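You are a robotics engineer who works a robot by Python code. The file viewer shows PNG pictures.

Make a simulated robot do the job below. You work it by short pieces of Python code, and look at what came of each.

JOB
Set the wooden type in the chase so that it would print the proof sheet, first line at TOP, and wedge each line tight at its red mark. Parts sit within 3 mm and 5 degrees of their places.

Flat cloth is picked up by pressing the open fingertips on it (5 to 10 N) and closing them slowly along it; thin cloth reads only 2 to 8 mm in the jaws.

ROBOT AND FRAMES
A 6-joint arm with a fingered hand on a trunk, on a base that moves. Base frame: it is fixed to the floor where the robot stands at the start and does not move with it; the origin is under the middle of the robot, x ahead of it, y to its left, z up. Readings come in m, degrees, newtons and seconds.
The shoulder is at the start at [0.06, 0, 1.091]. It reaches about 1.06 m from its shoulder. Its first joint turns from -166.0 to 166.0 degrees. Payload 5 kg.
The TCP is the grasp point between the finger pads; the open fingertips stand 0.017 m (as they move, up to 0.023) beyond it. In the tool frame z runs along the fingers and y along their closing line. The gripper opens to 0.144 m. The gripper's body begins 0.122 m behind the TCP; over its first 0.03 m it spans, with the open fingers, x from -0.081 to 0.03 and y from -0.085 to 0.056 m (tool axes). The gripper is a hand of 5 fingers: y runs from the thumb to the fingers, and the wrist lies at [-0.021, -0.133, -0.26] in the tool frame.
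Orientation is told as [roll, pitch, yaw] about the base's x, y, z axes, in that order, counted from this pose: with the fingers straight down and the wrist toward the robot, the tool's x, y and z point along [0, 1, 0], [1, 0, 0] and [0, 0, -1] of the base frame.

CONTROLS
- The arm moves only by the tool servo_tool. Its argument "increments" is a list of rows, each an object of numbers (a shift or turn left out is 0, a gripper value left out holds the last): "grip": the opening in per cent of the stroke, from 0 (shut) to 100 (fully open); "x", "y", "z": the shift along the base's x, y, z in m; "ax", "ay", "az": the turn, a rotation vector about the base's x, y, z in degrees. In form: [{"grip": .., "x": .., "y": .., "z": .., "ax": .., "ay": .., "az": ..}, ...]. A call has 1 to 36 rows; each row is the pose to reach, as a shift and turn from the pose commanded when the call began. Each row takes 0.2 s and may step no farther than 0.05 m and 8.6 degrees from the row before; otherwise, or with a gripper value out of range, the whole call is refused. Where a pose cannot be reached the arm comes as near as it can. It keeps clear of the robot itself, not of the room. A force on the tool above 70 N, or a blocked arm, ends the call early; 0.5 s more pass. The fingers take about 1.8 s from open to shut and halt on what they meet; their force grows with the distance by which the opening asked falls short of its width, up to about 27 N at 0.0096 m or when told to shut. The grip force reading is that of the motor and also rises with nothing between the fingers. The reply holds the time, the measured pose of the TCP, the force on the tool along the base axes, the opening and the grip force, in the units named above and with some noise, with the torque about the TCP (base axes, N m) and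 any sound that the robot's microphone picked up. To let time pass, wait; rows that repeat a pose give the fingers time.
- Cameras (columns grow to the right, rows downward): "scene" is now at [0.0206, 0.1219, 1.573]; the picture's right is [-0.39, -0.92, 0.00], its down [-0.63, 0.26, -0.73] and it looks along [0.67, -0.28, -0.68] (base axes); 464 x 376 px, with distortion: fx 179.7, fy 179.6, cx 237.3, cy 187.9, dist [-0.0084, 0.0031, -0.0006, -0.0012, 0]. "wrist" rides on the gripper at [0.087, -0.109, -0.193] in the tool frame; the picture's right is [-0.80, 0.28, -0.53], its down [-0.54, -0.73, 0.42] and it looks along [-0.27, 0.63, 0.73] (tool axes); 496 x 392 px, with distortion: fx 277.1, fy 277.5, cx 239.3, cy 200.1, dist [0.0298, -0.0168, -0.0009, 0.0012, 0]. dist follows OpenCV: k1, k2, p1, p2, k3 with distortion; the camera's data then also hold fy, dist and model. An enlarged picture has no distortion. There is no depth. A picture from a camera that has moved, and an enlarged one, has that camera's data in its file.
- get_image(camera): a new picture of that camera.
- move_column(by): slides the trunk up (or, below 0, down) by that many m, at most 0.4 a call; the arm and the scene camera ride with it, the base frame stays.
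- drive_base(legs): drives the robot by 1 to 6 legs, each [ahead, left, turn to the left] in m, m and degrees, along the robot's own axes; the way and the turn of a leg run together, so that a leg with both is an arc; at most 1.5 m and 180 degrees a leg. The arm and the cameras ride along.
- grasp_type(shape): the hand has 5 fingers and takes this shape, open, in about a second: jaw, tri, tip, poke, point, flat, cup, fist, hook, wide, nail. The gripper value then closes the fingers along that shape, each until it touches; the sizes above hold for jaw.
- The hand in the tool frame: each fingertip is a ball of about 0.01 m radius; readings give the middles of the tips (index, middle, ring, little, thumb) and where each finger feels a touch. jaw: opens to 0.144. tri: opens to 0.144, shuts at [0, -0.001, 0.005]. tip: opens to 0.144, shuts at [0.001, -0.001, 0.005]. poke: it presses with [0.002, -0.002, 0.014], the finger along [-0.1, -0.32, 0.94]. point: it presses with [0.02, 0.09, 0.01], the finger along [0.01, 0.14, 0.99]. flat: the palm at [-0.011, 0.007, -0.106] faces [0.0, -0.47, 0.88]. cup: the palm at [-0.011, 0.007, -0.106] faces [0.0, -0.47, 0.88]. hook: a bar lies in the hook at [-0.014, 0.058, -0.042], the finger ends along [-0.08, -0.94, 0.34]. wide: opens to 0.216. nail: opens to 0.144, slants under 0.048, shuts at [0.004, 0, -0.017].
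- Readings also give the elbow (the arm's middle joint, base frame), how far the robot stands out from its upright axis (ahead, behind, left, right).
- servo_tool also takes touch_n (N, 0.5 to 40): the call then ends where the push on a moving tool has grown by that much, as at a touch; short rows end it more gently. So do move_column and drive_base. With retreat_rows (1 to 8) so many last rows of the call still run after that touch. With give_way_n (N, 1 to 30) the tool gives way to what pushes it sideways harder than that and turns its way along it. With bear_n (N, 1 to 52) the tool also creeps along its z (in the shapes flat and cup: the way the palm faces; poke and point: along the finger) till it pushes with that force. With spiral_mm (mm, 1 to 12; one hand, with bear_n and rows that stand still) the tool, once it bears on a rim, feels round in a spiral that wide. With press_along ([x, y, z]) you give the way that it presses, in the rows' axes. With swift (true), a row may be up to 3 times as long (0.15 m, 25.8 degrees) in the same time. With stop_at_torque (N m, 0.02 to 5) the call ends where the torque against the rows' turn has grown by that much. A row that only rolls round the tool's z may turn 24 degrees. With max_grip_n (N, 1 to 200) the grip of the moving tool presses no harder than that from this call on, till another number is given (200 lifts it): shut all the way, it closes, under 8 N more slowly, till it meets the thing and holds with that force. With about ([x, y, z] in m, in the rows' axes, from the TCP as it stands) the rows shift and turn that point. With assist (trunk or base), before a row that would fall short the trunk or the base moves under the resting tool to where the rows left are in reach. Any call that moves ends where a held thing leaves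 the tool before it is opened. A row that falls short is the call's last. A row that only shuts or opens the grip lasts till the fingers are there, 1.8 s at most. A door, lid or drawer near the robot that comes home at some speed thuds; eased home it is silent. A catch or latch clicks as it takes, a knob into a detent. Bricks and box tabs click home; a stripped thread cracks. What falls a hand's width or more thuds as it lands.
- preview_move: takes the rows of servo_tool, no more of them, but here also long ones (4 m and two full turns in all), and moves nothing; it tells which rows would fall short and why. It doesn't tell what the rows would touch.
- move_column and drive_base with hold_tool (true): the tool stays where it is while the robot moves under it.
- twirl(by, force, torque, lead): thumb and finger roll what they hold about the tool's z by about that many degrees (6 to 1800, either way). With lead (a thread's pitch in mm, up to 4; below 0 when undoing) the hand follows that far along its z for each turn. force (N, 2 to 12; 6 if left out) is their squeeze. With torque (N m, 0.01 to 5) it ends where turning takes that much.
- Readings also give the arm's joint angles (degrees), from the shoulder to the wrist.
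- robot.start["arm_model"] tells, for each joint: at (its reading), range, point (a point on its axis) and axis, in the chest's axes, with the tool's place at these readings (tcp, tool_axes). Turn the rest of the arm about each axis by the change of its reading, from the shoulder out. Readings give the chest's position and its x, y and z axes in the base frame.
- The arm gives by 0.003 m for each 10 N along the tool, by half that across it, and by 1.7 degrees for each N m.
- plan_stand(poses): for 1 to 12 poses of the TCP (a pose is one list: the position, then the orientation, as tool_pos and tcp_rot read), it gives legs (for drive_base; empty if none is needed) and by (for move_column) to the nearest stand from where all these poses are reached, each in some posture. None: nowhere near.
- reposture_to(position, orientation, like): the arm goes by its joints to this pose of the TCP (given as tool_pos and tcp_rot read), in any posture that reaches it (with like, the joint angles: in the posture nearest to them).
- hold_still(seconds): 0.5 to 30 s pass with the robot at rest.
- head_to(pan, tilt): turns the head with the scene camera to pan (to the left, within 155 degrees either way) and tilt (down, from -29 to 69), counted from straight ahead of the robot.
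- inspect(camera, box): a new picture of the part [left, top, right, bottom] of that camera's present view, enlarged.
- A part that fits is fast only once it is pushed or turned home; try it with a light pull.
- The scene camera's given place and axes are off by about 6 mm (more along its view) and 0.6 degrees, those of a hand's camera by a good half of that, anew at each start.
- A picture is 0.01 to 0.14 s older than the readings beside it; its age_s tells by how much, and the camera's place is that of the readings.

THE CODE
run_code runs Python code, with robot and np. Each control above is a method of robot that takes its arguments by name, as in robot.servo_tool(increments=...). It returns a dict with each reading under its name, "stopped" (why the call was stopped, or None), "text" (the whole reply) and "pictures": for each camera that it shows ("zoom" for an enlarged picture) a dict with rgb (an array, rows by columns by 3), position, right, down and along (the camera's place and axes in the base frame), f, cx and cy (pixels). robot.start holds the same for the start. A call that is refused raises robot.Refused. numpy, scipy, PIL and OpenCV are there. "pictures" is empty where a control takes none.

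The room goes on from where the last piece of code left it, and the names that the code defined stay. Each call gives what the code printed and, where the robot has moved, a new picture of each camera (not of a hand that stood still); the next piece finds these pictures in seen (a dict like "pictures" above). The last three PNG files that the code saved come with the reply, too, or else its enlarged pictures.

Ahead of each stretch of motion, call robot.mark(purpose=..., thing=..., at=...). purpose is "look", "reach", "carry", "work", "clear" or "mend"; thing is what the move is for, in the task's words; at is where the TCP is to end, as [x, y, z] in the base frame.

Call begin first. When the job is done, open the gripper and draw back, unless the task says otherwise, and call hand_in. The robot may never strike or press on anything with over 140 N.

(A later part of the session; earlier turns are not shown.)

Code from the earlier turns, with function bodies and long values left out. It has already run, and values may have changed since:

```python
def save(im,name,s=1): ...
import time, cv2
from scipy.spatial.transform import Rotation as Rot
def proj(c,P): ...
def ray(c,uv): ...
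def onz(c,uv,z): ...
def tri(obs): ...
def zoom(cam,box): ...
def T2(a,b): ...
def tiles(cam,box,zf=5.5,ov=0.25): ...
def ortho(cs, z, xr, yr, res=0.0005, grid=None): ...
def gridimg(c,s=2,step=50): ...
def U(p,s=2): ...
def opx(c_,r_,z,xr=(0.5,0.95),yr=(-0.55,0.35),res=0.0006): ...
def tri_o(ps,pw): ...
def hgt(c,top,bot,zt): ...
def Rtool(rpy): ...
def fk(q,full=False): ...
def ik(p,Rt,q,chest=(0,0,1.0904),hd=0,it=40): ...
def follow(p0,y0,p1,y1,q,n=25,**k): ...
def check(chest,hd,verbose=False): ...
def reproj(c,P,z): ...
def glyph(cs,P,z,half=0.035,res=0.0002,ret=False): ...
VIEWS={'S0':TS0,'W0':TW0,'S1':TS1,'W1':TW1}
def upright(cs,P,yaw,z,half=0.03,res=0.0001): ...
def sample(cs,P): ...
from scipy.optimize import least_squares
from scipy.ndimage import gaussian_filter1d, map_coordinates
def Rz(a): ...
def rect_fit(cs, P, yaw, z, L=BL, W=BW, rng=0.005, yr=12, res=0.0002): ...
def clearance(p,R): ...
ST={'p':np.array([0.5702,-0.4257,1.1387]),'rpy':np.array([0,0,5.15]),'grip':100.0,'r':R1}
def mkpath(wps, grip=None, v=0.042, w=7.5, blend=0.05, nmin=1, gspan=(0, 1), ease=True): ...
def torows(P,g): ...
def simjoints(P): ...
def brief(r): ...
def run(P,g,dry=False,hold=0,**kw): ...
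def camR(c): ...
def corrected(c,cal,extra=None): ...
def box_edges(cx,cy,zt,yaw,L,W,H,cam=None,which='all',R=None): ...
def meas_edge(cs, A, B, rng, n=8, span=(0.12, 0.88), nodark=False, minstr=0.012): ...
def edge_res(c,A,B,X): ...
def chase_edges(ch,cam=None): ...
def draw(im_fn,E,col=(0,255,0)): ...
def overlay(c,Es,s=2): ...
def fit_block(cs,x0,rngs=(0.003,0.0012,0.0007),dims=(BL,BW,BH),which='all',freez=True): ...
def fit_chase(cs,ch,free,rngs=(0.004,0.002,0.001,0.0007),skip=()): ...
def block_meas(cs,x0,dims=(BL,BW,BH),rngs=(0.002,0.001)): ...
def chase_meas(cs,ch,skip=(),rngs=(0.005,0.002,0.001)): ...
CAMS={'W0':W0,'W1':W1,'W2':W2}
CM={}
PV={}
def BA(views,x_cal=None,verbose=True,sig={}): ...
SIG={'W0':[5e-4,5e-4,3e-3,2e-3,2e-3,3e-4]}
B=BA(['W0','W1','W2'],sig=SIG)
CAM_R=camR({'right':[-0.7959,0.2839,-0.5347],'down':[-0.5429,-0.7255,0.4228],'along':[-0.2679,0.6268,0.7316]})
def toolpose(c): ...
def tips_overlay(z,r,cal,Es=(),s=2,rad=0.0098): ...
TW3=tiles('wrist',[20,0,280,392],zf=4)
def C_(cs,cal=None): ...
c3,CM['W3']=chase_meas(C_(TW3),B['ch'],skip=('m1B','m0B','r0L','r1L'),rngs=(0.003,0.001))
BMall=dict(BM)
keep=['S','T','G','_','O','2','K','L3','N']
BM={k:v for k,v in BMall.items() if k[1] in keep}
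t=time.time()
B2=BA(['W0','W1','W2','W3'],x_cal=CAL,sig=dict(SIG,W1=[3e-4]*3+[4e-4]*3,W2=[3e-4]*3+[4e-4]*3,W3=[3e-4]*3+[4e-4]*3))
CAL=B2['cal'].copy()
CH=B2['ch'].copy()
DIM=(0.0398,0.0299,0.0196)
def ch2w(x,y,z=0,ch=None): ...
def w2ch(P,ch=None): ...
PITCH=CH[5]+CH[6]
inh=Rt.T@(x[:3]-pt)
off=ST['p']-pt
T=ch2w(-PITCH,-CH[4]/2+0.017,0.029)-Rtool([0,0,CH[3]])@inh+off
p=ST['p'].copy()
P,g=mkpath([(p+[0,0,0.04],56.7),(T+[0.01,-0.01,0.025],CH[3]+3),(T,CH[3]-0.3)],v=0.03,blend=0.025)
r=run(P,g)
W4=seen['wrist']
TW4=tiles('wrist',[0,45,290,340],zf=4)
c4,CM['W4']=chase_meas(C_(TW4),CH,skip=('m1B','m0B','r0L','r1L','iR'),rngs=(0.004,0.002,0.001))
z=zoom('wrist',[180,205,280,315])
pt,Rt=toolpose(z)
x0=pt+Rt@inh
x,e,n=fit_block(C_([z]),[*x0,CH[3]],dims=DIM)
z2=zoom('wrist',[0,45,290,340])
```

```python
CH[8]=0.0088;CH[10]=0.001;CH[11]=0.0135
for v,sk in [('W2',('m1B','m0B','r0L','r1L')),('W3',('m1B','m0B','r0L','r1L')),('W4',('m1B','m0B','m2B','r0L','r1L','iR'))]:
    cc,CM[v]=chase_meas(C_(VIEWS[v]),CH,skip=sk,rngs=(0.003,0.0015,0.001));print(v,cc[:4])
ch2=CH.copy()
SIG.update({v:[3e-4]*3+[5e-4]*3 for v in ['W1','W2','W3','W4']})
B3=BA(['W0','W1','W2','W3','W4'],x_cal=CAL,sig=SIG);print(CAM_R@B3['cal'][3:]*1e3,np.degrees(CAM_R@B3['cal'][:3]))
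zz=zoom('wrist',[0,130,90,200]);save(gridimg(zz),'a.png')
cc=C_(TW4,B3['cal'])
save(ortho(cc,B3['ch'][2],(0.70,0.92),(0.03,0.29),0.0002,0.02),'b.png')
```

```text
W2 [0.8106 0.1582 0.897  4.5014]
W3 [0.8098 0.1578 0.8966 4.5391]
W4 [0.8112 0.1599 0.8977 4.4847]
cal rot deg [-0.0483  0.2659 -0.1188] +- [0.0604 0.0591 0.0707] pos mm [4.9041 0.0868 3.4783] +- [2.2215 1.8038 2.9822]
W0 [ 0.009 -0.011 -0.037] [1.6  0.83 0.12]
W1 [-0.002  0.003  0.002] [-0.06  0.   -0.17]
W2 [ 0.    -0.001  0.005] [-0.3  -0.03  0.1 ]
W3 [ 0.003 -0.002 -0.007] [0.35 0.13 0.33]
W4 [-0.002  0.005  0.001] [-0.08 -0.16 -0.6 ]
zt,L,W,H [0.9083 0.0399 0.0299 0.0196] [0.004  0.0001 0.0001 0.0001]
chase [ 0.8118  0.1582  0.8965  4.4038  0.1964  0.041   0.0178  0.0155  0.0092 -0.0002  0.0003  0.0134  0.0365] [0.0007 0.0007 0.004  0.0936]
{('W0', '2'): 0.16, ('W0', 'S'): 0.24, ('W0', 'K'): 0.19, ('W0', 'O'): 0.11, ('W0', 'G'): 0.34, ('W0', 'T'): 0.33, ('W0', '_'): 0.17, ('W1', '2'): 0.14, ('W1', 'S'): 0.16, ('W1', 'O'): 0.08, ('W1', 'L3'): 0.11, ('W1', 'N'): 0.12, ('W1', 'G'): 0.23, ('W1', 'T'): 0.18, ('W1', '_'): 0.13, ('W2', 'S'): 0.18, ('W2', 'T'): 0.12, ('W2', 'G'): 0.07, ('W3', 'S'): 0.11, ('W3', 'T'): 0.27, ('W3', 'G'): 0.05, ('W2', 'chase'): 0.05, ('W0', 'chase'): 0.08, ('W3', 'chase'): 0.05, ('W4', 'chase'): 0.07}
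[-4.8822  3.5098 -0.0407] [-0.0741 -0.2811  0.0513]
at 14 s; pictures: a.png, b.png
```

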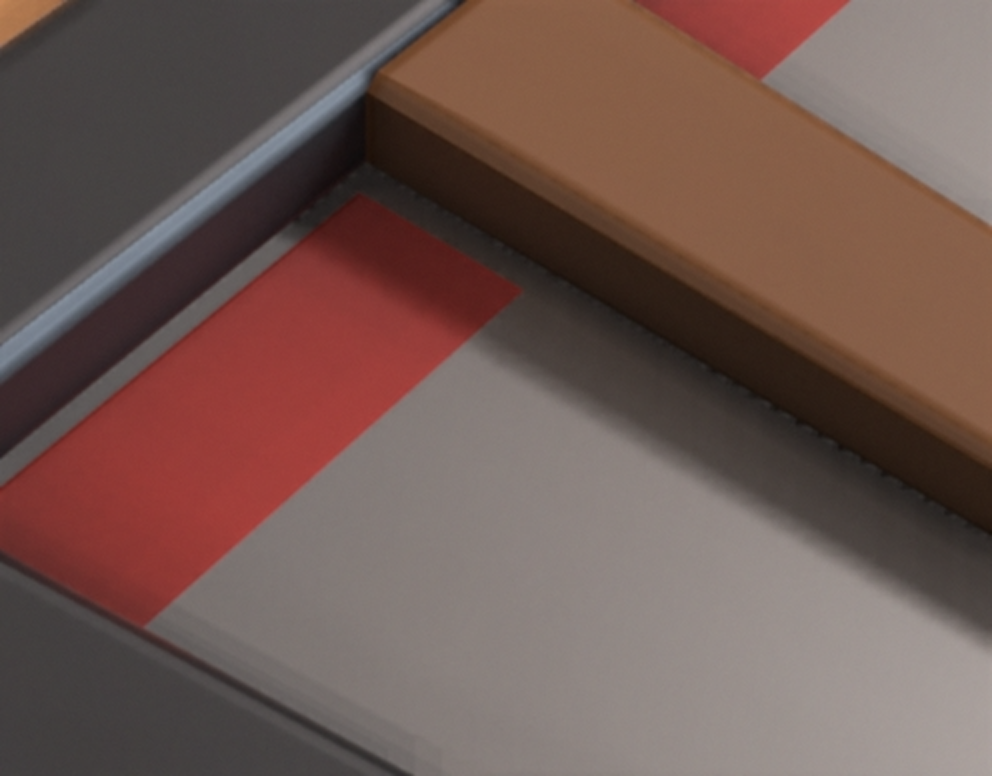

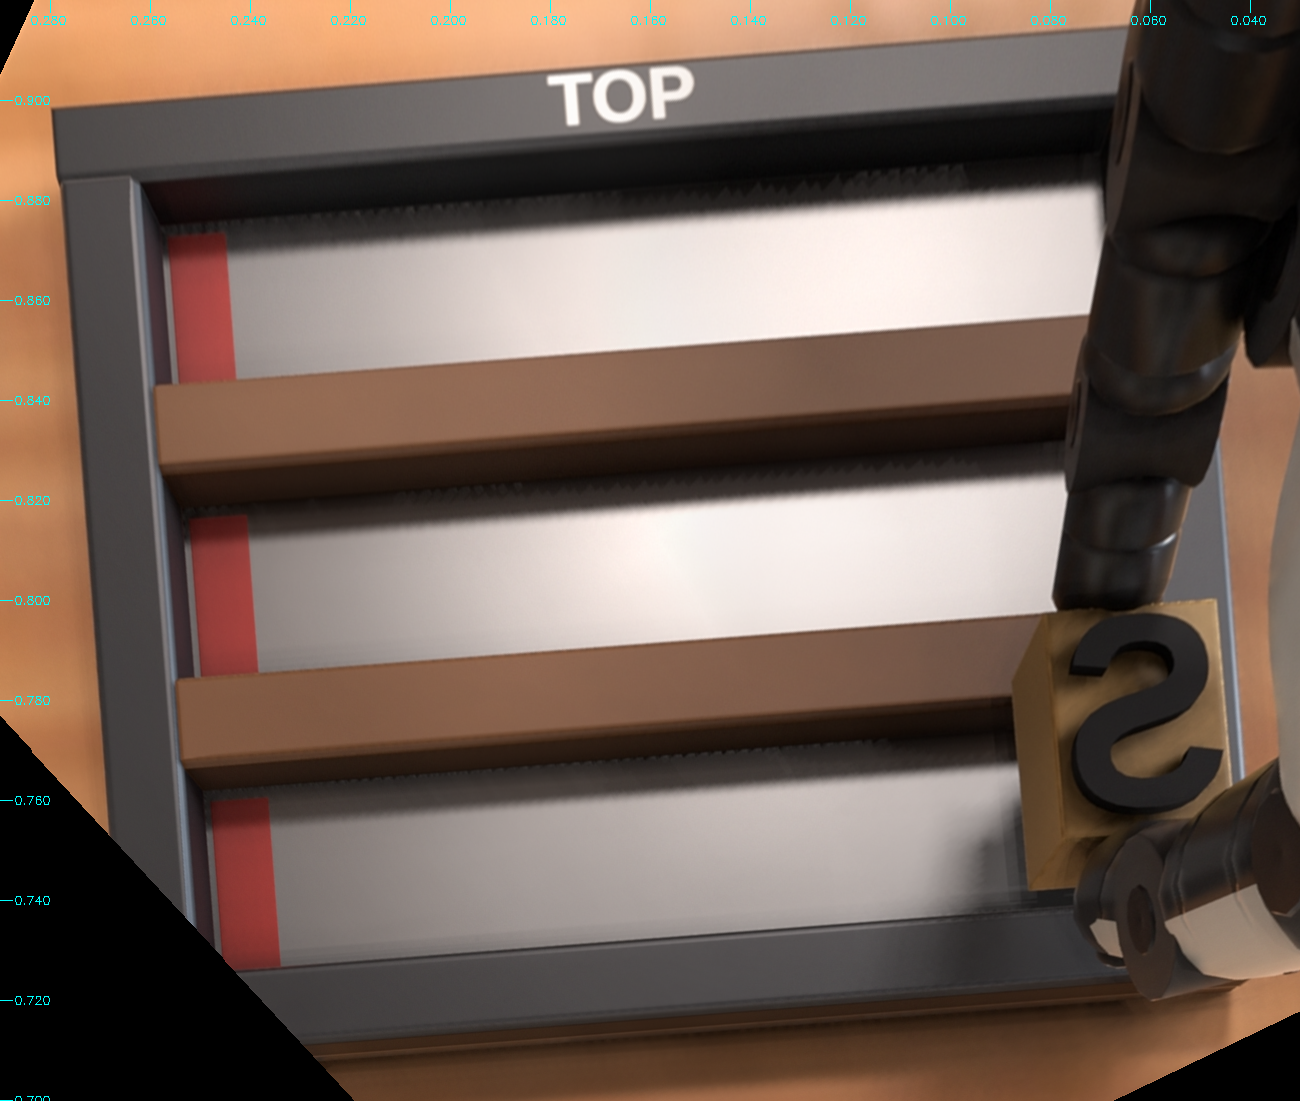

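```python
CAL=B3['cal'].copy();CH=B3['ch'].copy();PITCH=CH[5]+CH[6];ZT=B3['zt'];DIM=(0.0399,0.0299,0.0196)
def CV(v): return [corrected(c,CAL,B3['extra'][v]) for c in VIEWS[v]]
def chview(cs,z,xr,yr,res=0.0001,ch=None,tick=0.005):
    ch=CH if ch is None else ch
    xs=np.arange(xr[1],xr[0],-res);ys=np.arange(yr[1],yr[0],-res);X,Y=np.meshgrid(xs,ys,indexing='ij')
    Q=ch[:3]+np.stack([X,Y,np.full_like(X,z)],-1)@Rz(ch[3]).T
    im=sample(cs,Q).copy(); im=(255*(im/255.)**0.7).astype(np.uint8)
    for x in np.arange(np.ceil(xr[0]/tick)*tick,xr[1],tick):
        r_=int(round((xr[1]-x)/res));cv2.line(im,(0,r_),(10,r_),(0,255,255),1);cv2.putText(im,'%d'%round(x*1e3),(12,r_+4),0,0.35,(0,255,255),1)
    for y in np.arange(np.ceil(yr[0]/tick)*tick,yr[1],tick):
        c_=int(round((yr[1]-y)/res));cv2.line(im,(c_,0),(c_,10),(0,255,255),1);cv2.putText(im,'%d'%round(y*1e3),(c_-10,22),0,0.35,(0,255,255),1)
    return im
ims=[chview(CV(v),-0.0094,(-0.085,-0.005),(0.075,0.115)) for v in ['W4','W3']]+[chview(CV('W4'),-0.0094,(0.01,0.09),(-0.115,-0.075)),chview(CV('W3'),0,(0.01,0.09),(-0.12,-0.08))]
save(np.hstack([i[:800,:400] for i in ims]),'a.png')
ims=[]
for v in ['W0','W1']:
    ims.append(ortho(CV(v),0.918,(0.535,0.615),(-0.37,-0.17),0.00015,0.01))
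save(np.vstack(ims),'b.png')
```

```text
at 14 s; pictures: a.png, b.png
```

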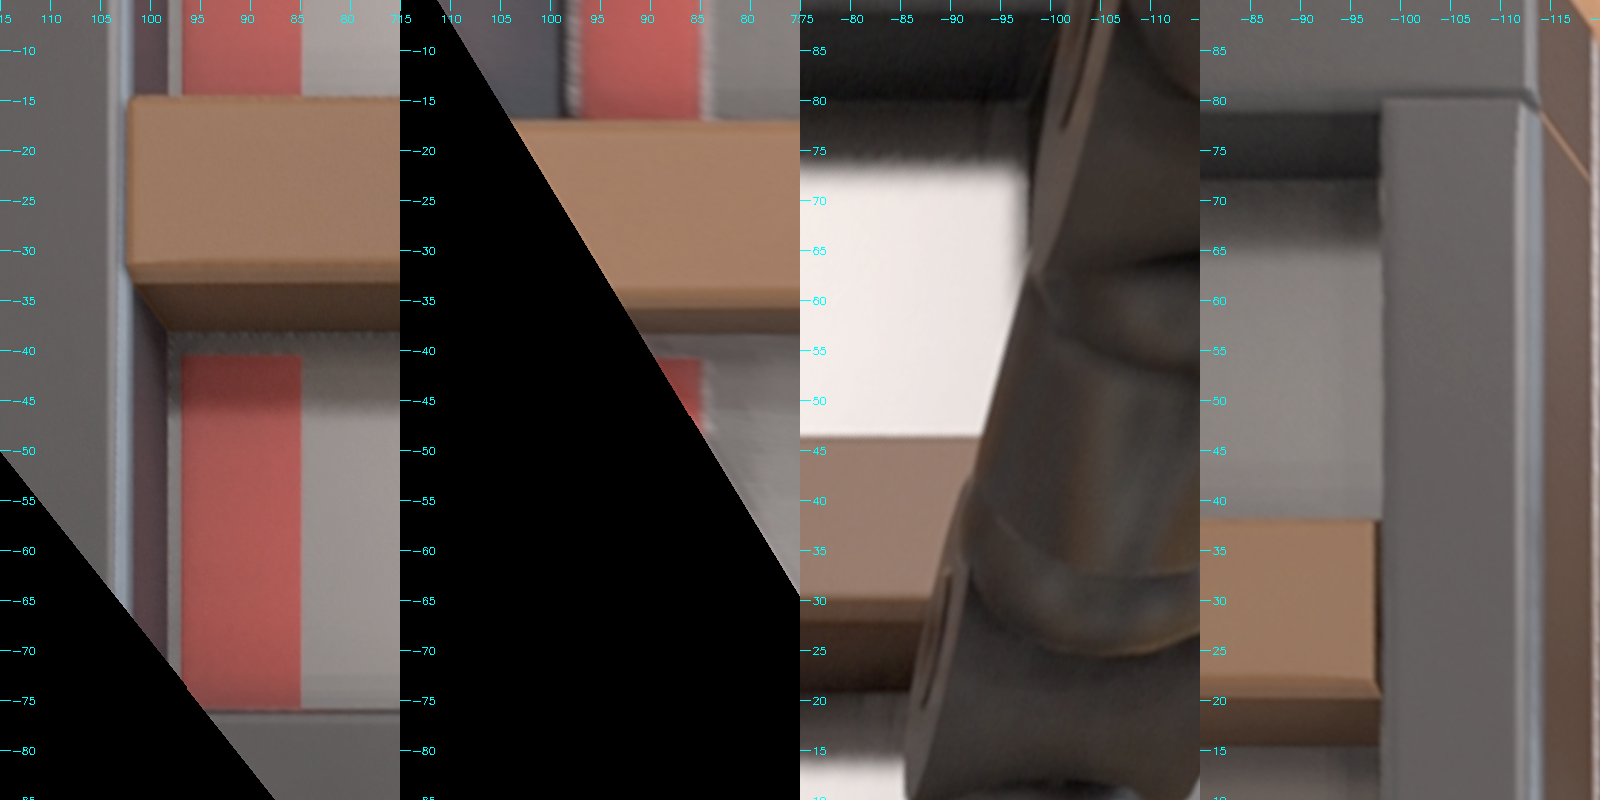

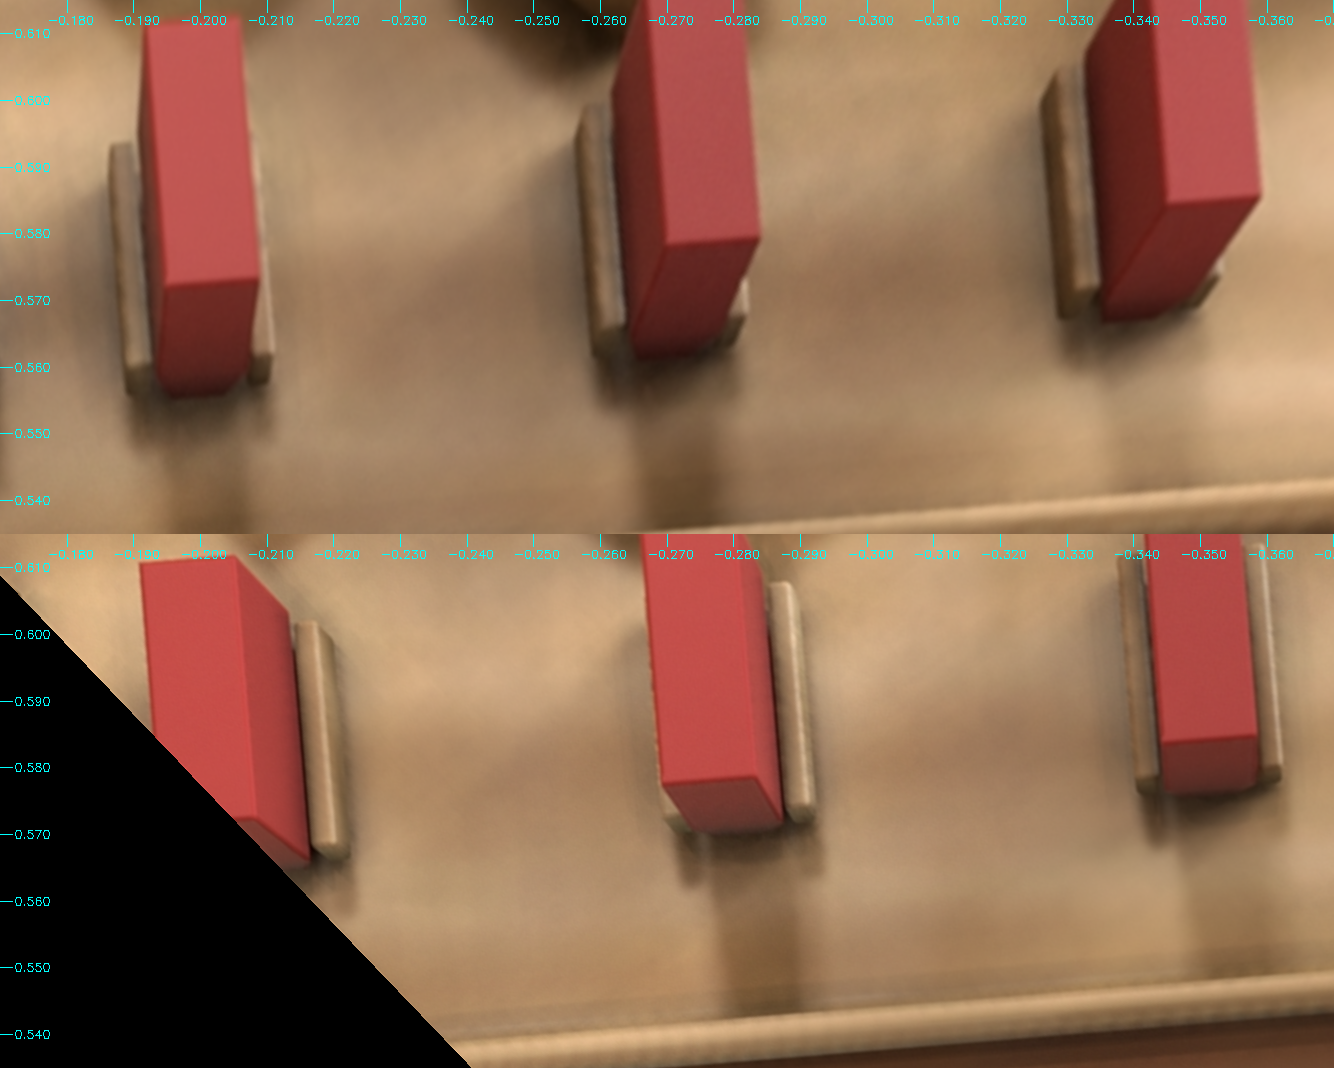

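```python
def iswood(px): return (px[0]-px[2])/(px[0]+px[2]+10)>0.2 and (px[1]-px[2])>0.35*(px[0]-px[2])
def isred(px): return (px[0]-px[1])/(px[0]+px[1]+10)>0.25 and (px[1]-px[2])<0.25*(px[0]-px[2])
def meas_edge2(cs,A,B,inner,rng,both=False,n=10,span=(0.08,0.92),mat=iswood,minstr=0.008):
    out=[]
    for s in np.linspace(span[0],span[1],n):
        P=A+(B-A)*s;best=None
        for c in cs:
            uv=proj(c,P);H,W=c['rgb'].shape[:2];m=min(uv[0],W-1-uv[0],uv[1],H-1-uv[1])
            if best is None or m>best[0]:best=(m,c,uv)
        m,c,uv=best;dep=np.dot(P-c['position'],c['along']);pr=max(rng*c['f']/dep,2.0)
        if m<pr+6 or dep<0.05: continue
        t=proj(c,P+(B-A)*0.01)-uv;ln=np.linalg.norm(t)*100;t/=np.linalg.norm(t);nn=np.array([-t[1],t[0]])
        if ln<8: continue
        if np.dot(proj(c,inner)-uv,nn)>0: nn=-nn
        ks=np.arange(-pr-4,pr+4.01,0.5);hw=min(5,ln/n/2+1);ts=np.linspace(-hw,hw,7)
        G=(uv+ks[:,None,None]*nn+ts[None,:,None]*t).astype(np.float32)
        pf=cv2.remap(np.asarray(c['rgb']).astype(np.float32),G[...,0],G[...,1],cv2.INTER_LINEAR,borderMode=cv2.BORDER_REPLICATE).mean(1)
        gr=np.linalg.norm(gaussian_filter1d(pf,2.0,axis=0,order=1),axis=1)*2/(gaussian_filter1d(pf.sum(1),8.0)/1.7+40)
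        pk=[i for i in range(8,len(ks)-8) if gr[i]>gr[i-1] and gr[i]>=gr[i+1] and gr[i]>minstr and mat(pf[i-5]) and mat(pf[i-8]) and (not both or (mat(pf[i+5]) and mat(pf[i+8])))]
        if not pk: continue
        i=max(pk,key=lambda i:gr[i]*np.exp(-0.5*(ks[i]/pr)**2))
        k=ks[i]+0.25*(gr[i-1]-gr[i+1])/(gr[i-1]-2*gr[i]+gr[i+1])
        q=uv+k*nn; out.append([(q[0]-c['cx'])/c['f'],(q[1]-c['cy'])/c['f'],1.0])
    return np.array(out).reshape(-1,3)
def Rb(x): return Rz(x[3])@Rot.from_euler('xy',x[4:6],degrees=True).as_matrix()
def E6(x,dims,cam=None): return box_edges(x[0],x[1],x[2],0,*dims,cam=cam,R=Rb(x))
def fit6(cs,x0,dims=None,sz=0.0015,stilt=(2.0,0.7),rngs=(0.0025,0.0015,0.0008,0.0005),mat=iswood,skip=(),extra=None):
    dims=DIM if dims is None else dims
    x0=np.r_[x0,np.zeros(6-len(x0))];x=x0.copy();c=cs[0];cam=c['position']
    for rg in rngs:
        E=E6(x,dims,cam);mid=x[:3]-Rb(x)@np.array([0,0,dims[2]/2]);M={};Wt={}
        for k in E:
            if k in skip: continue
            i=int(k[1]);both=(k[0]=='t' and 'b%d'%i in E) or (k[0]=='v' and 'b%d'%i in E and 'b%d'%((i-1)%4) in E)
            M[k]=meas_edge2(cs,*E[k],mid,rg,both=both,n=12 if k[0]!='v' else 6,mat=mat);Wt[k]=0.4 if both else 1
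        def f(y):
            E=E6(y,dims);e=np.concatenate([edge_res(c,*E[k],M[k]) for k in M]);w=np.concatenate([[Wt[k]]*len(M[k]) for k in M])
            sc=max(0.15,rg*250);e=np.sign(e)*np.sqrt(np.log1p((e/sc)**2))*w*0.6
            return np.r_[e,(y[2]-x0[2])/sz,(y[4]-x0[4])/stilt[0],(y[5]-x0[5])/stilt[1],[] if extra is None else extra(y)]
        x=least_squares(f,x,x_scale=[1e-3]*3+[1]*3).x
    E=E6(x,dims)
    return x,{k:(round(float(np.median(edge_res(c,*E[k],M[k]))),2),len(M[k])) for k in M if len(M[k])}
c4,_=fit_chase(C_(TW4),CH,[0,1,2,3],rngs=(0.002,0.001,0.0006),skip=('m1B','m0B','m2B','r0L','r1L','iR'));print(c4[:4],_)
z=zoom('wrist',[185,215,270,305]);pt,Rt=toolpose(z)
x,rs=fit6(C_([z]),[*(pt+Rt@np.array([-0.002,-0.0004,0.0015])),CH[3]]);print(x,rs)
print('tool',Rt.T@(x[:3]-pt),'bottom in chase',w2ch(x[:3]-Rb(x)@[0,0,0.0196],c4),'yaw',x[3]-c4[3])
save(tips_overlay(z,r,CAL,[E6(x,DIM,z['position'])]),'a.png')
```

```text
[0.8118 0.1583 0.8973 4.3729] {'r0a': (0.01, 16), 'r0b': (-0.13, 16), 'r1a': (-0.03, 16), 'r1b': (0.02, 15), 'oT': (0.14, 16), 'oL': (0.1, 13), 'iB': (0.0, 16), 'm0R': (0.04, 4), 'm0L': (-0.22, 4), 'm0T': (0.05, 4), 'm1R': (-0.0, 4), 'm1L': (-0.25, 4), 'm1T': (0.04, 4), 'm2R': (-0.04, 4), 'm2L': (-0.3, 3), 'm2T': (0.01, 4)}
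[ 0.7579  0.0745  0.9281  4.5976  0.2893 -0.0805] {'t0': (-0.07, 9), 'v0': (-0.04, 6), 't1': (-0.01, 10), 't2': (0.28, 3), 'b2': (-0.02, 4), 't3': (0.49, 12), 'b3': (-0.1, 12), 'v3': (-0.35, 5)}
tool [-0.0014 -0.002  -0.0002] bottom in chase [-0.0601 -0.0793  0.0112] yaw 0.22473134393363736
at 14 s; pictures: a.png
```

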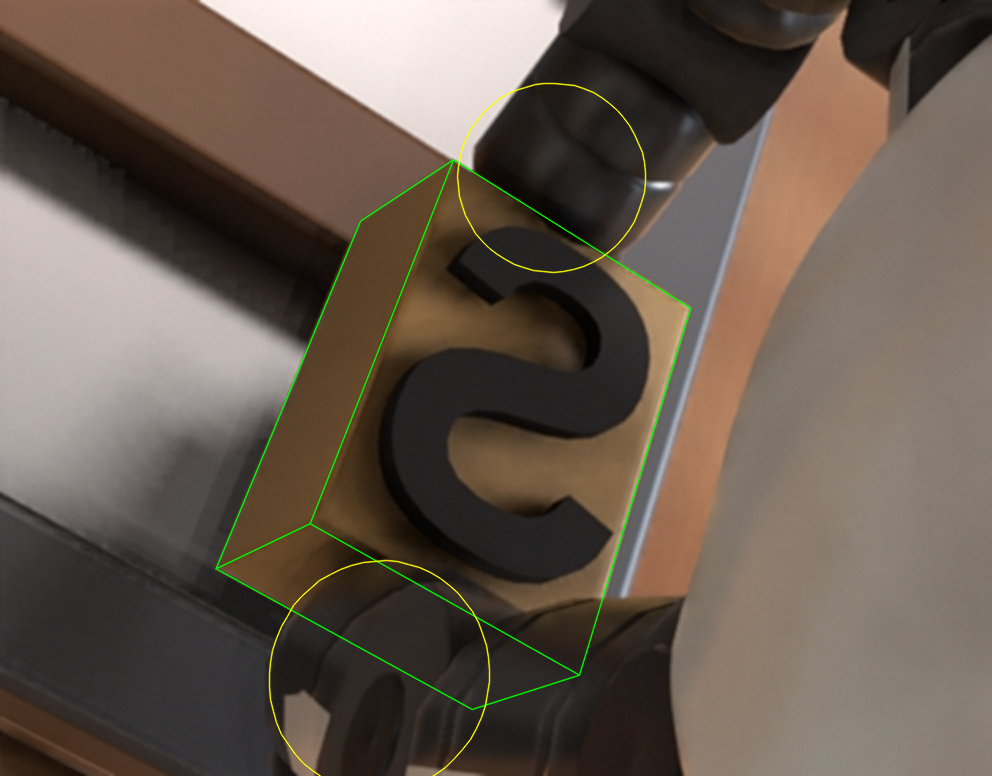

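```python
ROWX={1:0.0593,2:0.0005,3:-0.0583}
SK=('m1B','m0B','m2B','r0L','r1L','iR')
def look_held(inh0=(-0.0017,-0.0016,0.0005),dyaw=0,sz=0.0007,show=True,dims=None,mat=iswood,box=(0,45,290,340),skip=SK):
    ts=tiles('wrist',box,zf=3.2);z=zoom('wrist',[185,215,270,305]);pt,Rt=toolpose(z)
    c,rc=fit_chase(C_(ts),CH,[0,1,2,3],rngs=(0.003,0.0015,0.0008,0.0006),skip=skip)
    ty=np.degrees(np.arctan2(Rt[1,1],Rt[0,1]))
    dims=DIM if dims is None else dims
    x,rs=fit6(C_([z]),[*(pt+Rt@np.array(inh0)),ty+dyaw],sz=sz,dims=dims,mat=mat)
    b=w2ch(x[:3]-Rb(x)@[0,0,dims[2]],c)
    print('chase',c[:4],'maxres',max(abs(v[0]) for v in rc.values()),'| tool',Rt.T@(x[:3]-pt),'tilt',x[4:].round(1),'yaw in hand %.2f'%(x[3]-ty))
    print(' bottom in chase',(b*1e3).round(2),'yaw %.2f'%(x[3]-c[3]),'camTCP-cmd',((pt-ST['p'])*1e3).round(1),rs)
    if show: save(tips_overlay(z,ST['r'],CAL,[E6(x,dims,z['position']),chase_edges(c)]),'a.png');save(gridimg(z),'b.png')
    return dict(c=c,x=x,b=b,yaw=x[3]-c[3],pt=pt,Rt=Rt,z=z,ts=ts,inh=Rt.T@(x[:3]-pt))
T=ST['p']+Rz(CH[3])@np.array([0.0014,-0.0015,-0.0085])
P,g=mkpath([(T,ST['rpy'][2]-0.2)],v=0.005);r=run(P,g,hold=1)
L=look_held()
```

```text
t=15.0 pos [0.7617, 0.074, 0.9195] rot [0.0, 0.3, 4.1] F [0.7, -0.7, 0.2] w 0.0363 ff 5.8 idx [0.0004, 0.0269, 0.0064] th [0.001, -0.0302, 0.0037] stop=None
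chase [0.8114 0.1565 0.8963 4.4119] maxres 0.33 | tool [-0.0008 -0.0022 -0.0002] tilt [ 0.7 -0.1] yaw in hand -1.19
 bottom in chase [-60.01 -80.59   3.89] yaw -1.38 camTCP-cmd [-1.1 -0.3 -0.2] {'t0': (-0.02, 11), 'v0': (-0.02, 6), 't1': (-0.08, 10), 't2': (-0.26, 2), 'b2': (-0.01, 4), 't3': (0.1, 12), 'b3': (-0.09, 12), 'v3': (0.14, 5)}
at 15 s; pictures: scene, wrist, a.png, b.png
```

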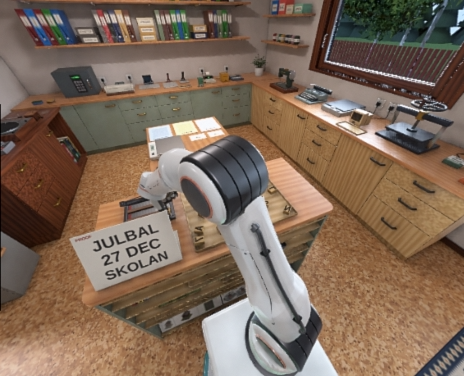

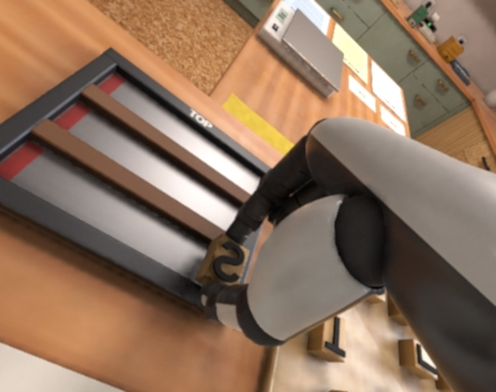

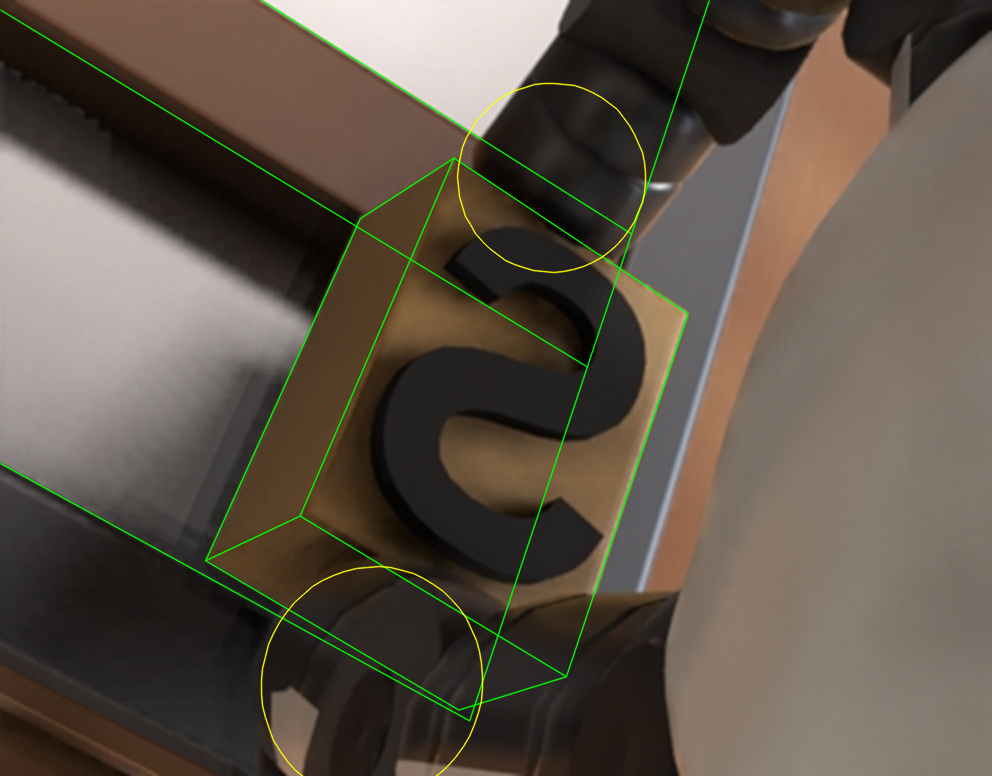

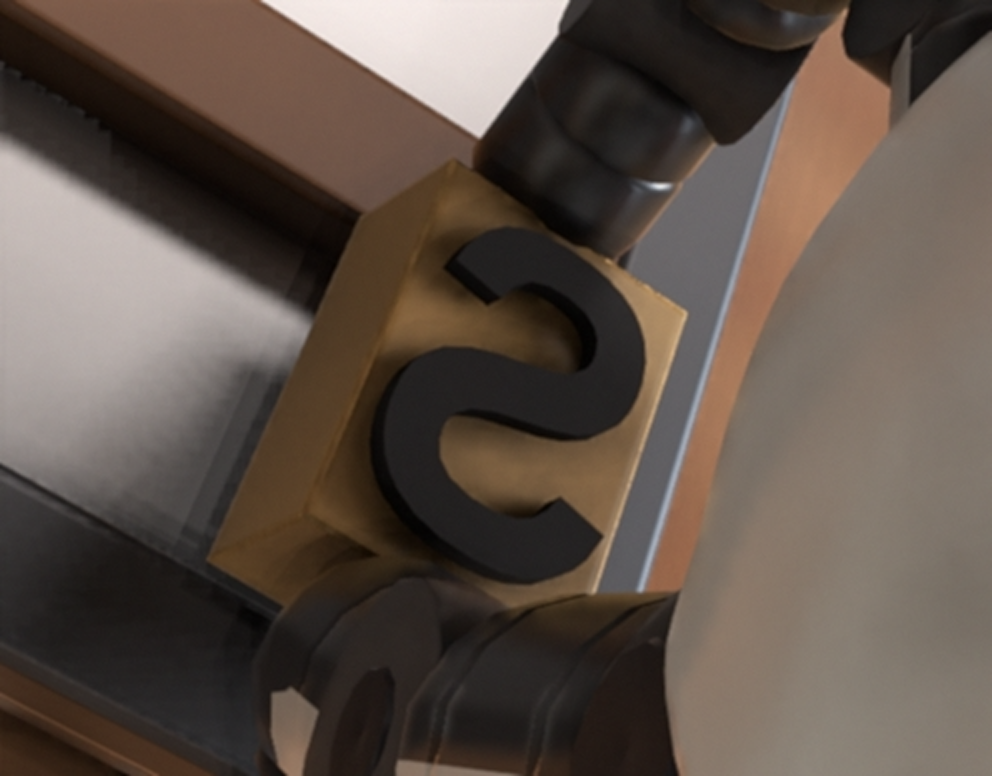

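```python
T=ST['p']+Rz(CH[3])@np.array([0.0015,-0.0003,-0.0025])
P,g=mkpath([(T,ST['rpy'][2]+1.3)],v=0.005);r=run(P,g,hold=1)
L=look_held(dyaw=-1.2);print(r['text'])
```

```text
t=15.7 pos [0.7628, 0.0729, 0.9161] rot [0.0, 0.3, 5.3] F [0.4, 0.6, -0.3] w 0.0364 ff 6.1 idx [0.0004, 0.0269, 0.0064] th [0.001, -0.0302, 0.0037] stop=None
chase [0.812  0.1588 0.896  4.3267] maxres 0.35 | tool [-0.0012 -0.0019 -0.    ] tilt [0.9 0. ] yaw in hand -0.68
 bottom in chase [-57.8  -81.61   1.65] yaw 0.19 camTCP-cmd [-0.1  1.7 -0.1] {'t0': (-0.01, 9), 'v0': (-0.03, 6), 't1': (-0.05, 11), 't2': (-0.06, 2), 'b2': (0.01, 4), 't3': (0.39, 12), 'b3': (-0.14, 12), 'v3': (0.33, 5)}
time: 15.7
tool_pos: [0.7628, 0.0729, 0.9161]
tcp_rot: [0.0, 0.3, 5.3]
contact_force: [0.4, 0.6, -0.3]
wrist_torque: [0.0, -0.01, -0.02]
grip_width: 0.0364
finger_force: 6.1
shape: tip
fingertips: [[0.0004, 0.0269, 0.0064], [-0.012, -0.0027, -0.0825], [-0.0365, -0.0061, -0.0926], [-0.0532, -0.0073, -0.0998], [0.001, -0.0302, 0.0037]]
touch: [[-0.0001, 0.019, 0.0054], -, -, -, [0.0001, -0.0213, 0.005]]
joint angles: [-23.3, 21.6, 0.0, 107.1, -46.3, 24.9, 50.7]
elbow: [0.3287, -0.1251, 1.4039]
joints allow a turn about the tool's z of: [130.0, 0.0]
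trunk travel left (down, up): [-0.5, 0.09]
robot x, y, heading: [0.1237, -0.2137, 5.2]
stands out: [0.727, 0.319, 0.33, 0.319]
chest position: [0.1234, -0.2095, 1.0918]
chest axes: [[0.9959, 0.0904, -0.0011], [-0.0904, 0.9959, -0.001], [0.001, 0.0011, 1.0]]
head pan, tilt: [-22.7, 43.0]
at 16 s; pictures: scene, wrist, a.png, b.png
```

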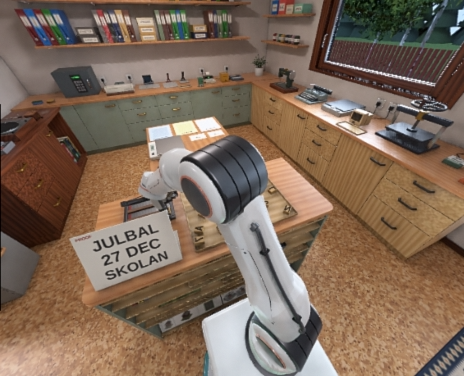

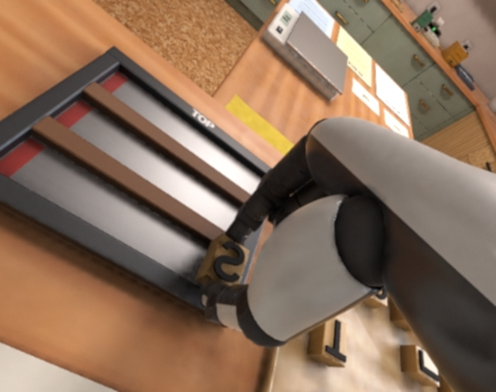

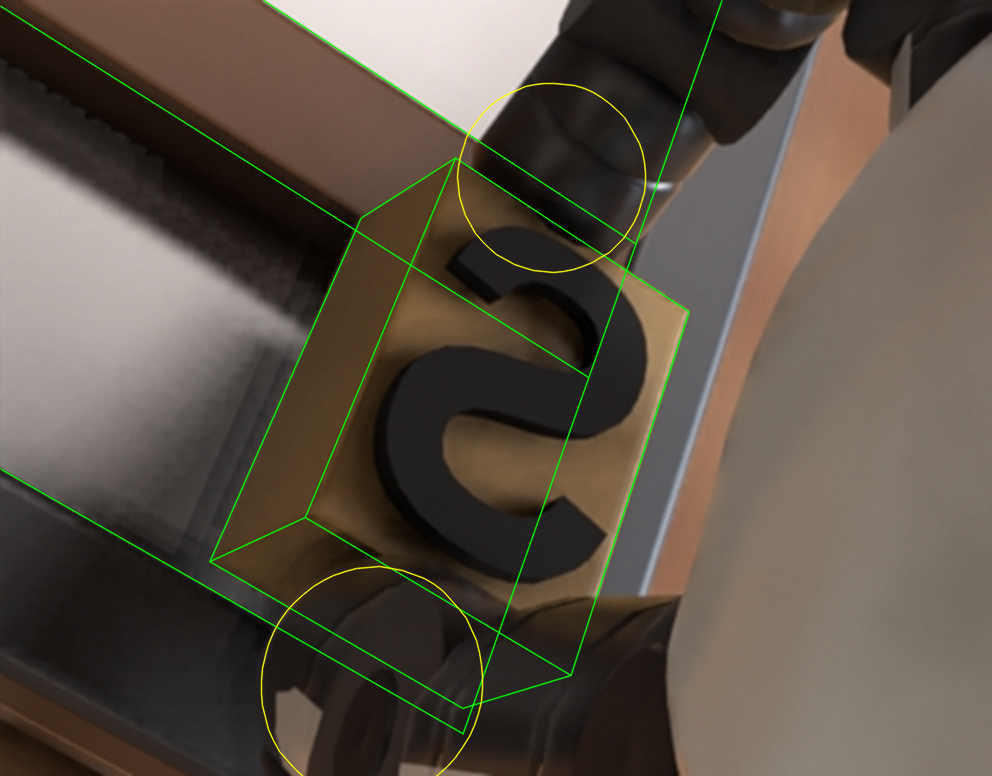

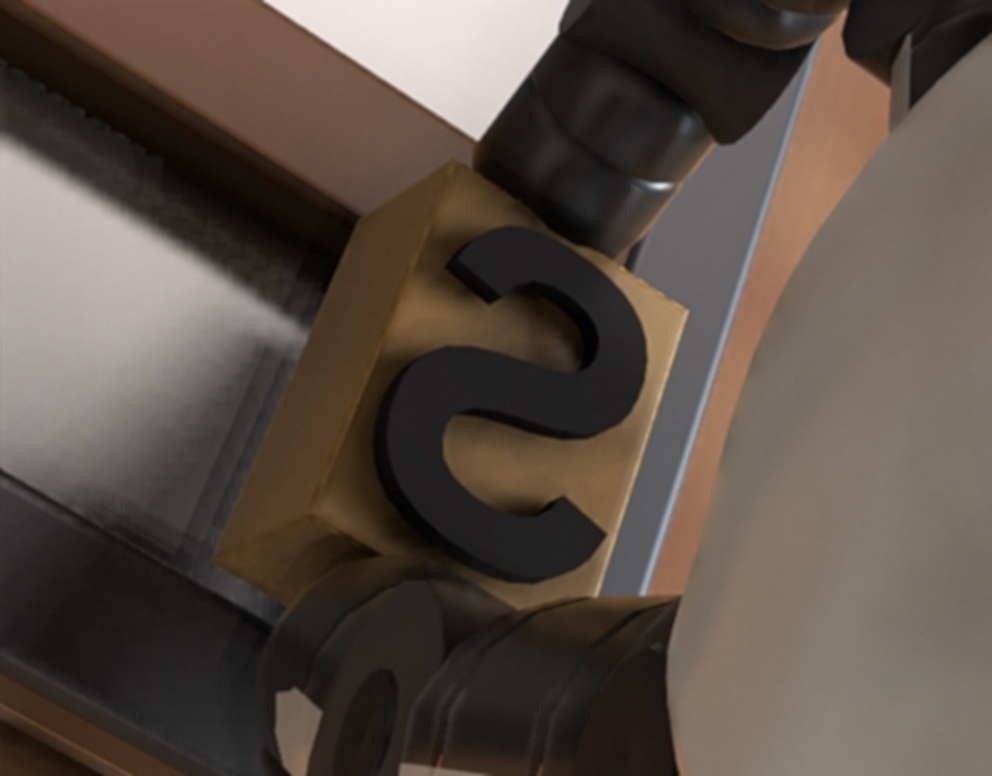

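```python
p0=ST['p'].copy()
T1=p0+Rz(CH[3])@np.array([-0.0005,0,-0.001]);T=T1+[0,0,-0.0075]
P,g=mkpath([(T1,ST['rpy'][2]),(T,ST['rpy'][2])],v=0.0015,blend=0.0005,ease=False);r=run(P,g,touch_n=2.5)
print(ST['p']-p0)
L=look_held(dyaw=-0.7,sz=0.0015);print(r['text'])
```

```text
STOPPED time: 17.5
tool_pos: [0.7613, 0.0731, 0.9128]
tcp_rot: [0.0, 0.3, 5.3]
contact_force: [0.4, -1.1, 0.4]
wrist_torque: [-0.02, -0.03, -0.04]
grip_width: 0.0359
finger_force: 5.9
shape: tip
fingertips: [[0.0004, 0.0269, 0.0064], [-0.012, -0.0027, -0.0825], [-0.0365, -0.0061, -0.0926], [-0.0532, -0.0073, -0.0998], [-0.0013, -0.0295, 0.0043]]
touch: [[0.0002, 0.0208, 0.008], -, -, -, [-0.001, -0.0206, 0.003]]
joint angles: [-23.4, 22.1, 0.0, 107.4, -47.5, 24.3, 52.4]
elbow: [0.3307, -0.1275, 1.4063]
joints allow a turn about the tool's z of: [130.0, 0.0]
trunk travel left (down, up): [-0.5, 0.09]
robot x, y, heading: [0.1237, -0.2137, 5.2]
stands out: [0.726, 0.319, 0.33, 0.319]
chest position: [0.1233, -0.2096, 1.0917]
chest axes: [[0.9959, 0.0904, -0.0011], [-0.0904, 0.9959, -0.001], [0.001, 0.0011, 1.0]]
head pan, tilt: [-22.7, 43.0]
stopped in row 6: the force on the tool changed by as much as was asked; the commanded pose now lies on the row's line, as far along as the tool got
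t=17.5 pos [0.7613, 0.0731, 0.9128] rot [0.0, 0.3, 5.3] F [0.4, -1.1, 0.4] w 0.0359 ff 5.9 idx [0.0004, 0.0269, 0.0064] th [-0.0013, -0.0295, 0.0043] stop=stopped in row 6: the force on the tool changed by as much as was asked; the commanded pose now lies on the row's line, as far along as the tool got
[-0.0012  0.0007 -0.0046]
chase [0.8123 0.1594 0.8976 4.4041] maxres 0.37 | tool [-0.002  -0.0018 -0.    ] tilt [2.1 0. ] yaw in hand 0.65
 bottom in chase [-58.   -81.76  -4.04] yaw 1.46 camTCP-cmd [1.1 1.8 0.3] {'t0': (0.17, 11), 'v0': (0.04, 6), 't1': (-0.05, 11), 't2': (0.06, 4), 'b2': (0.08, 4), 't3': (0.09, 12), 'b3': (-0.02, 12), 'v3': (-0.15, 6)}
time: 17.5
tool_pos: [0.7613, 0.0731, 0.9128]
tcp_rot: [0.0, 0.3, 5.3]
contact_force: [0.4, -1.1, 0.4]
wrist_torque: [-0.02, -0.03, -0.04]
grip_width: 0.0359
finger_force: 5.9
shape: tip
fingertips: [[0.0004, 0.0269, 0.0064], [-0.012, -0.0027, -0.0825], [-0.0365, -0.0061, -0.0926], [-0.0532, -0.0073, -0.0998], [-0.0013, -0.0295, 0.0043]]
touch: [[0.0002, 0.0208, 0.008], -, -, -, [-0.001, -0.0206, 0.003]]
joint angles: [-23.4, 22.1, 0.0, 107.4, -47.5, 24.3, 52.4]
elbow: [0.3307, -0.1275, 1.4063]
joints allow a turn about the tool's z of: [130.0, 0.0]
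trunk travel left (down, up): [-0.5, 0.09]
robot x, y, heading: [0.1237, -0.2137, 5.2]
stands out: [0.726, 0.319, 0.33, 0.319]
chest position: [0.1233, -0.2096, 1.0917]
chest axes: [[0.9959, 0.0904, -0.0011], [-0.0904, 0.9959, -0.001], [0.001, 0.0011, 1.0]]
head pan, tilt: [-22.7, 43.0]
stopped in row 6: the force on the tool changed by as much as was asked; the commanded pose now lies on the row's line, as far along as the tool got
at 17 s; pictures: scene, wrist, a.png, b.png
```

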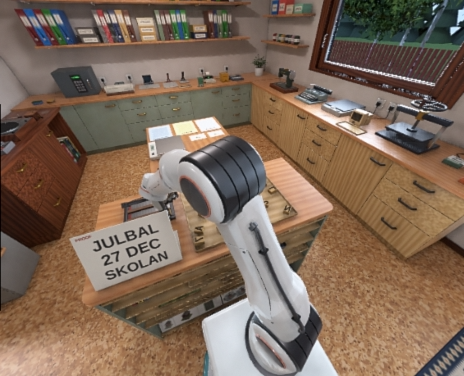

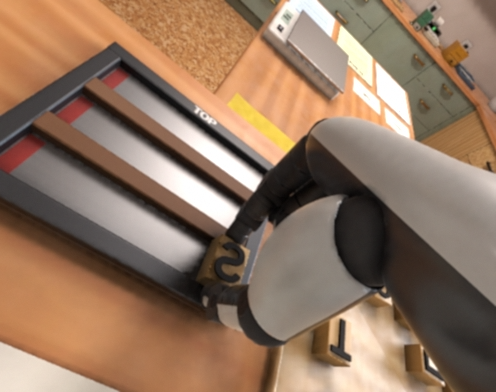

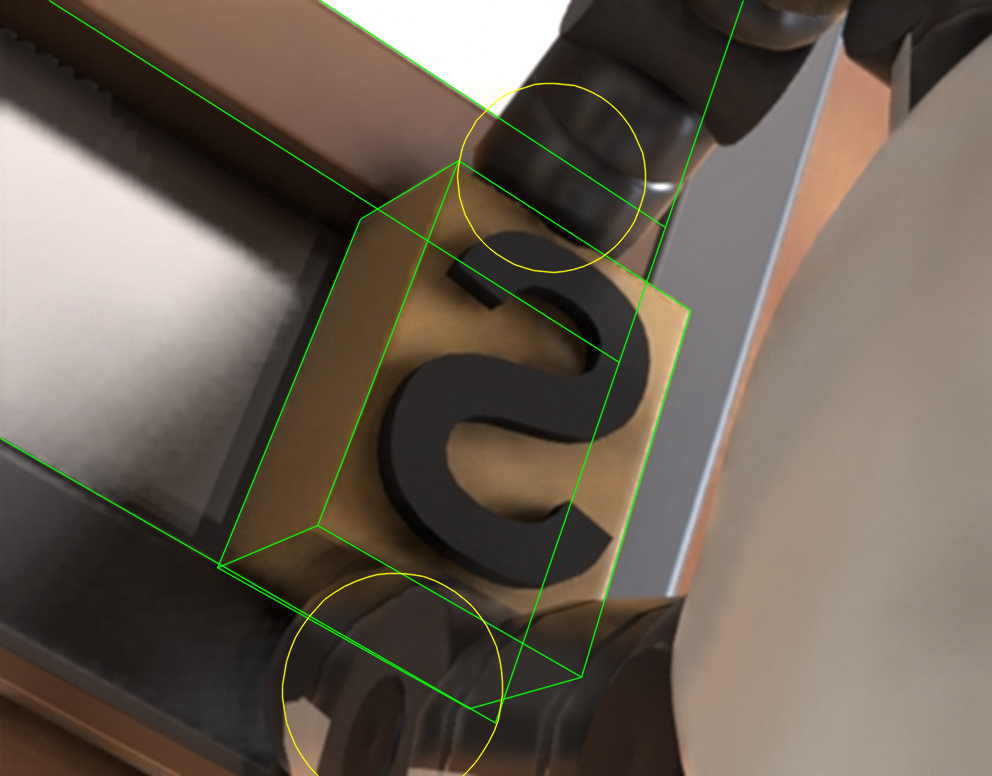

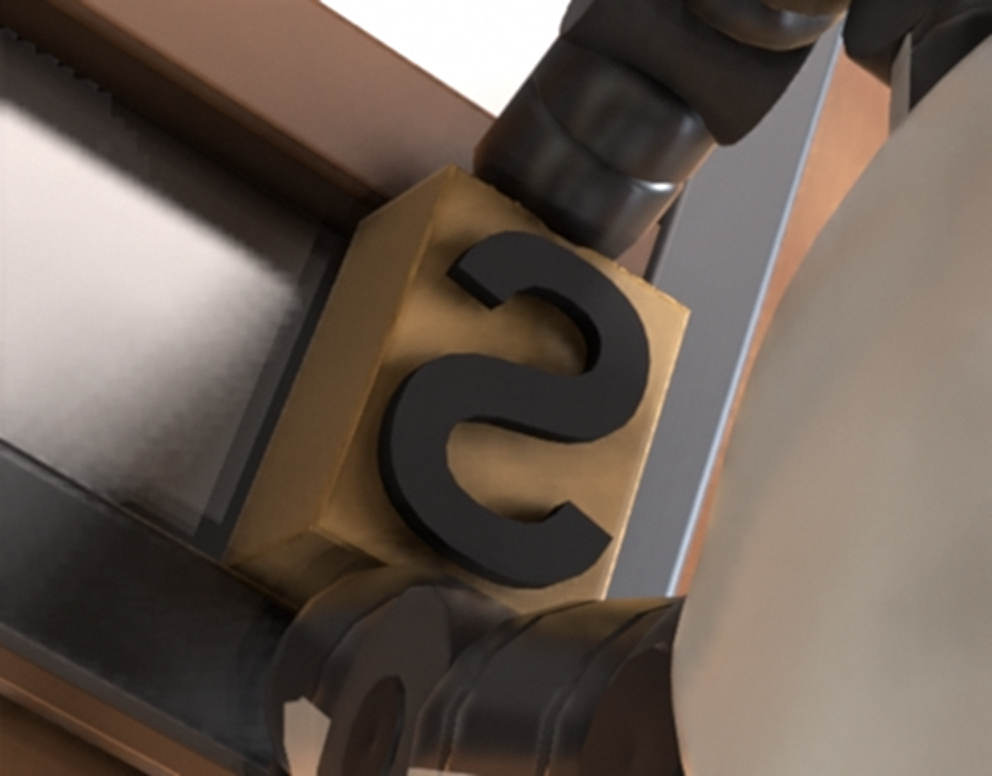

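```python
ST['p']=np.array([T[0],T[1],0.912])
robot.mark(purpose='clear',thing='type S',at=(ST['p']+[0,0,0.03]).round(4).tolist())
P,g=mkpath([(ST['p'],ST['rpy'])],grip=33.5);r=run(P,g)
L=look_held(inh0=(-0.002,-0.0018,0.0055),sz=0.002);print(r['text'])
```

```text
t=19.0 pos [0.7613, 0.0731, 0.9124] rot [0.0, 0.3, 5.3] F [1.3, 1.3, -0.1] w 0.0496 ff 0.2 idx [0.0006, 0.0361, 0.0065] th [-0.0002, -0.0357, 0.0048] stop=None
chase [0.8123 0.1594 0.8977 4.3875] maxres 0.38 | tool [-0.0013 -0.0016  0.0051] tilt [1.6 0.2] yaw in hand -0.09
 bottom in chase [-57.86 -81.25  -9.69] yaw 0.77 camTCP-cmd [0.5 2.5 0.7] {'t0': (0.13, 12), 'v0': (0.15, 6), 't1': (-0.05, 12), 't2': (0.08, 12), 'b2': (0.42, 6), 'v2': (0.63, 1), 't3': (0.1, 12), 'b3': (-0.01, 12), 'v3': (-0.08, 5)}
time: 19.0
tool_pos: [0.7613, 0.0731, 0.9124]
tcp_rot: [0.0, 0.3, 5.3]
contact_force: [1.3, 1.3, -0.1]
mean force: [-0.18, 0.0, 0.72]
wrist_torque: [-0.01, -0.05, -0.02]
grip_width: 0.0496
finger_force: 0.2
shape: tip
fingertips: [[0.0006, 0.0361, 0.0065], [-0.0138, -0.0058, -0.0678], [-0.035, -0.0101, -0.0819], [-0.0519, -0.0114, -0.0891], [-0.0002, -0.0357, 0.0048]]
joint angles: [-23.4, 22.1, 0.0, 107.3, -47.4, 24.3, 52.2]
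elbow: [0.3307, -0.1275, 1.4063]
joints allow a turn about the tool's z of: [130.0, 0.0]
trunk travel left (down, up): [-0.5, 0.09]
robot x, y, heading: [0.1237, -0.2137, 5.2]
stands out: [0.733, 0.319, 0.33, 0.319]
chest position: [0.1234, -0.2095, 1.0917]
chest axes: [[0.9959, 0.0904, -0.0011], [-0.0904, 0.9959, -0.001], [0.001, 0.0011, 1.0]]
head pan, tilt: [-22.7, 43.0]
at 19 s; pictures: scene, wrist, a.png, b.png
```

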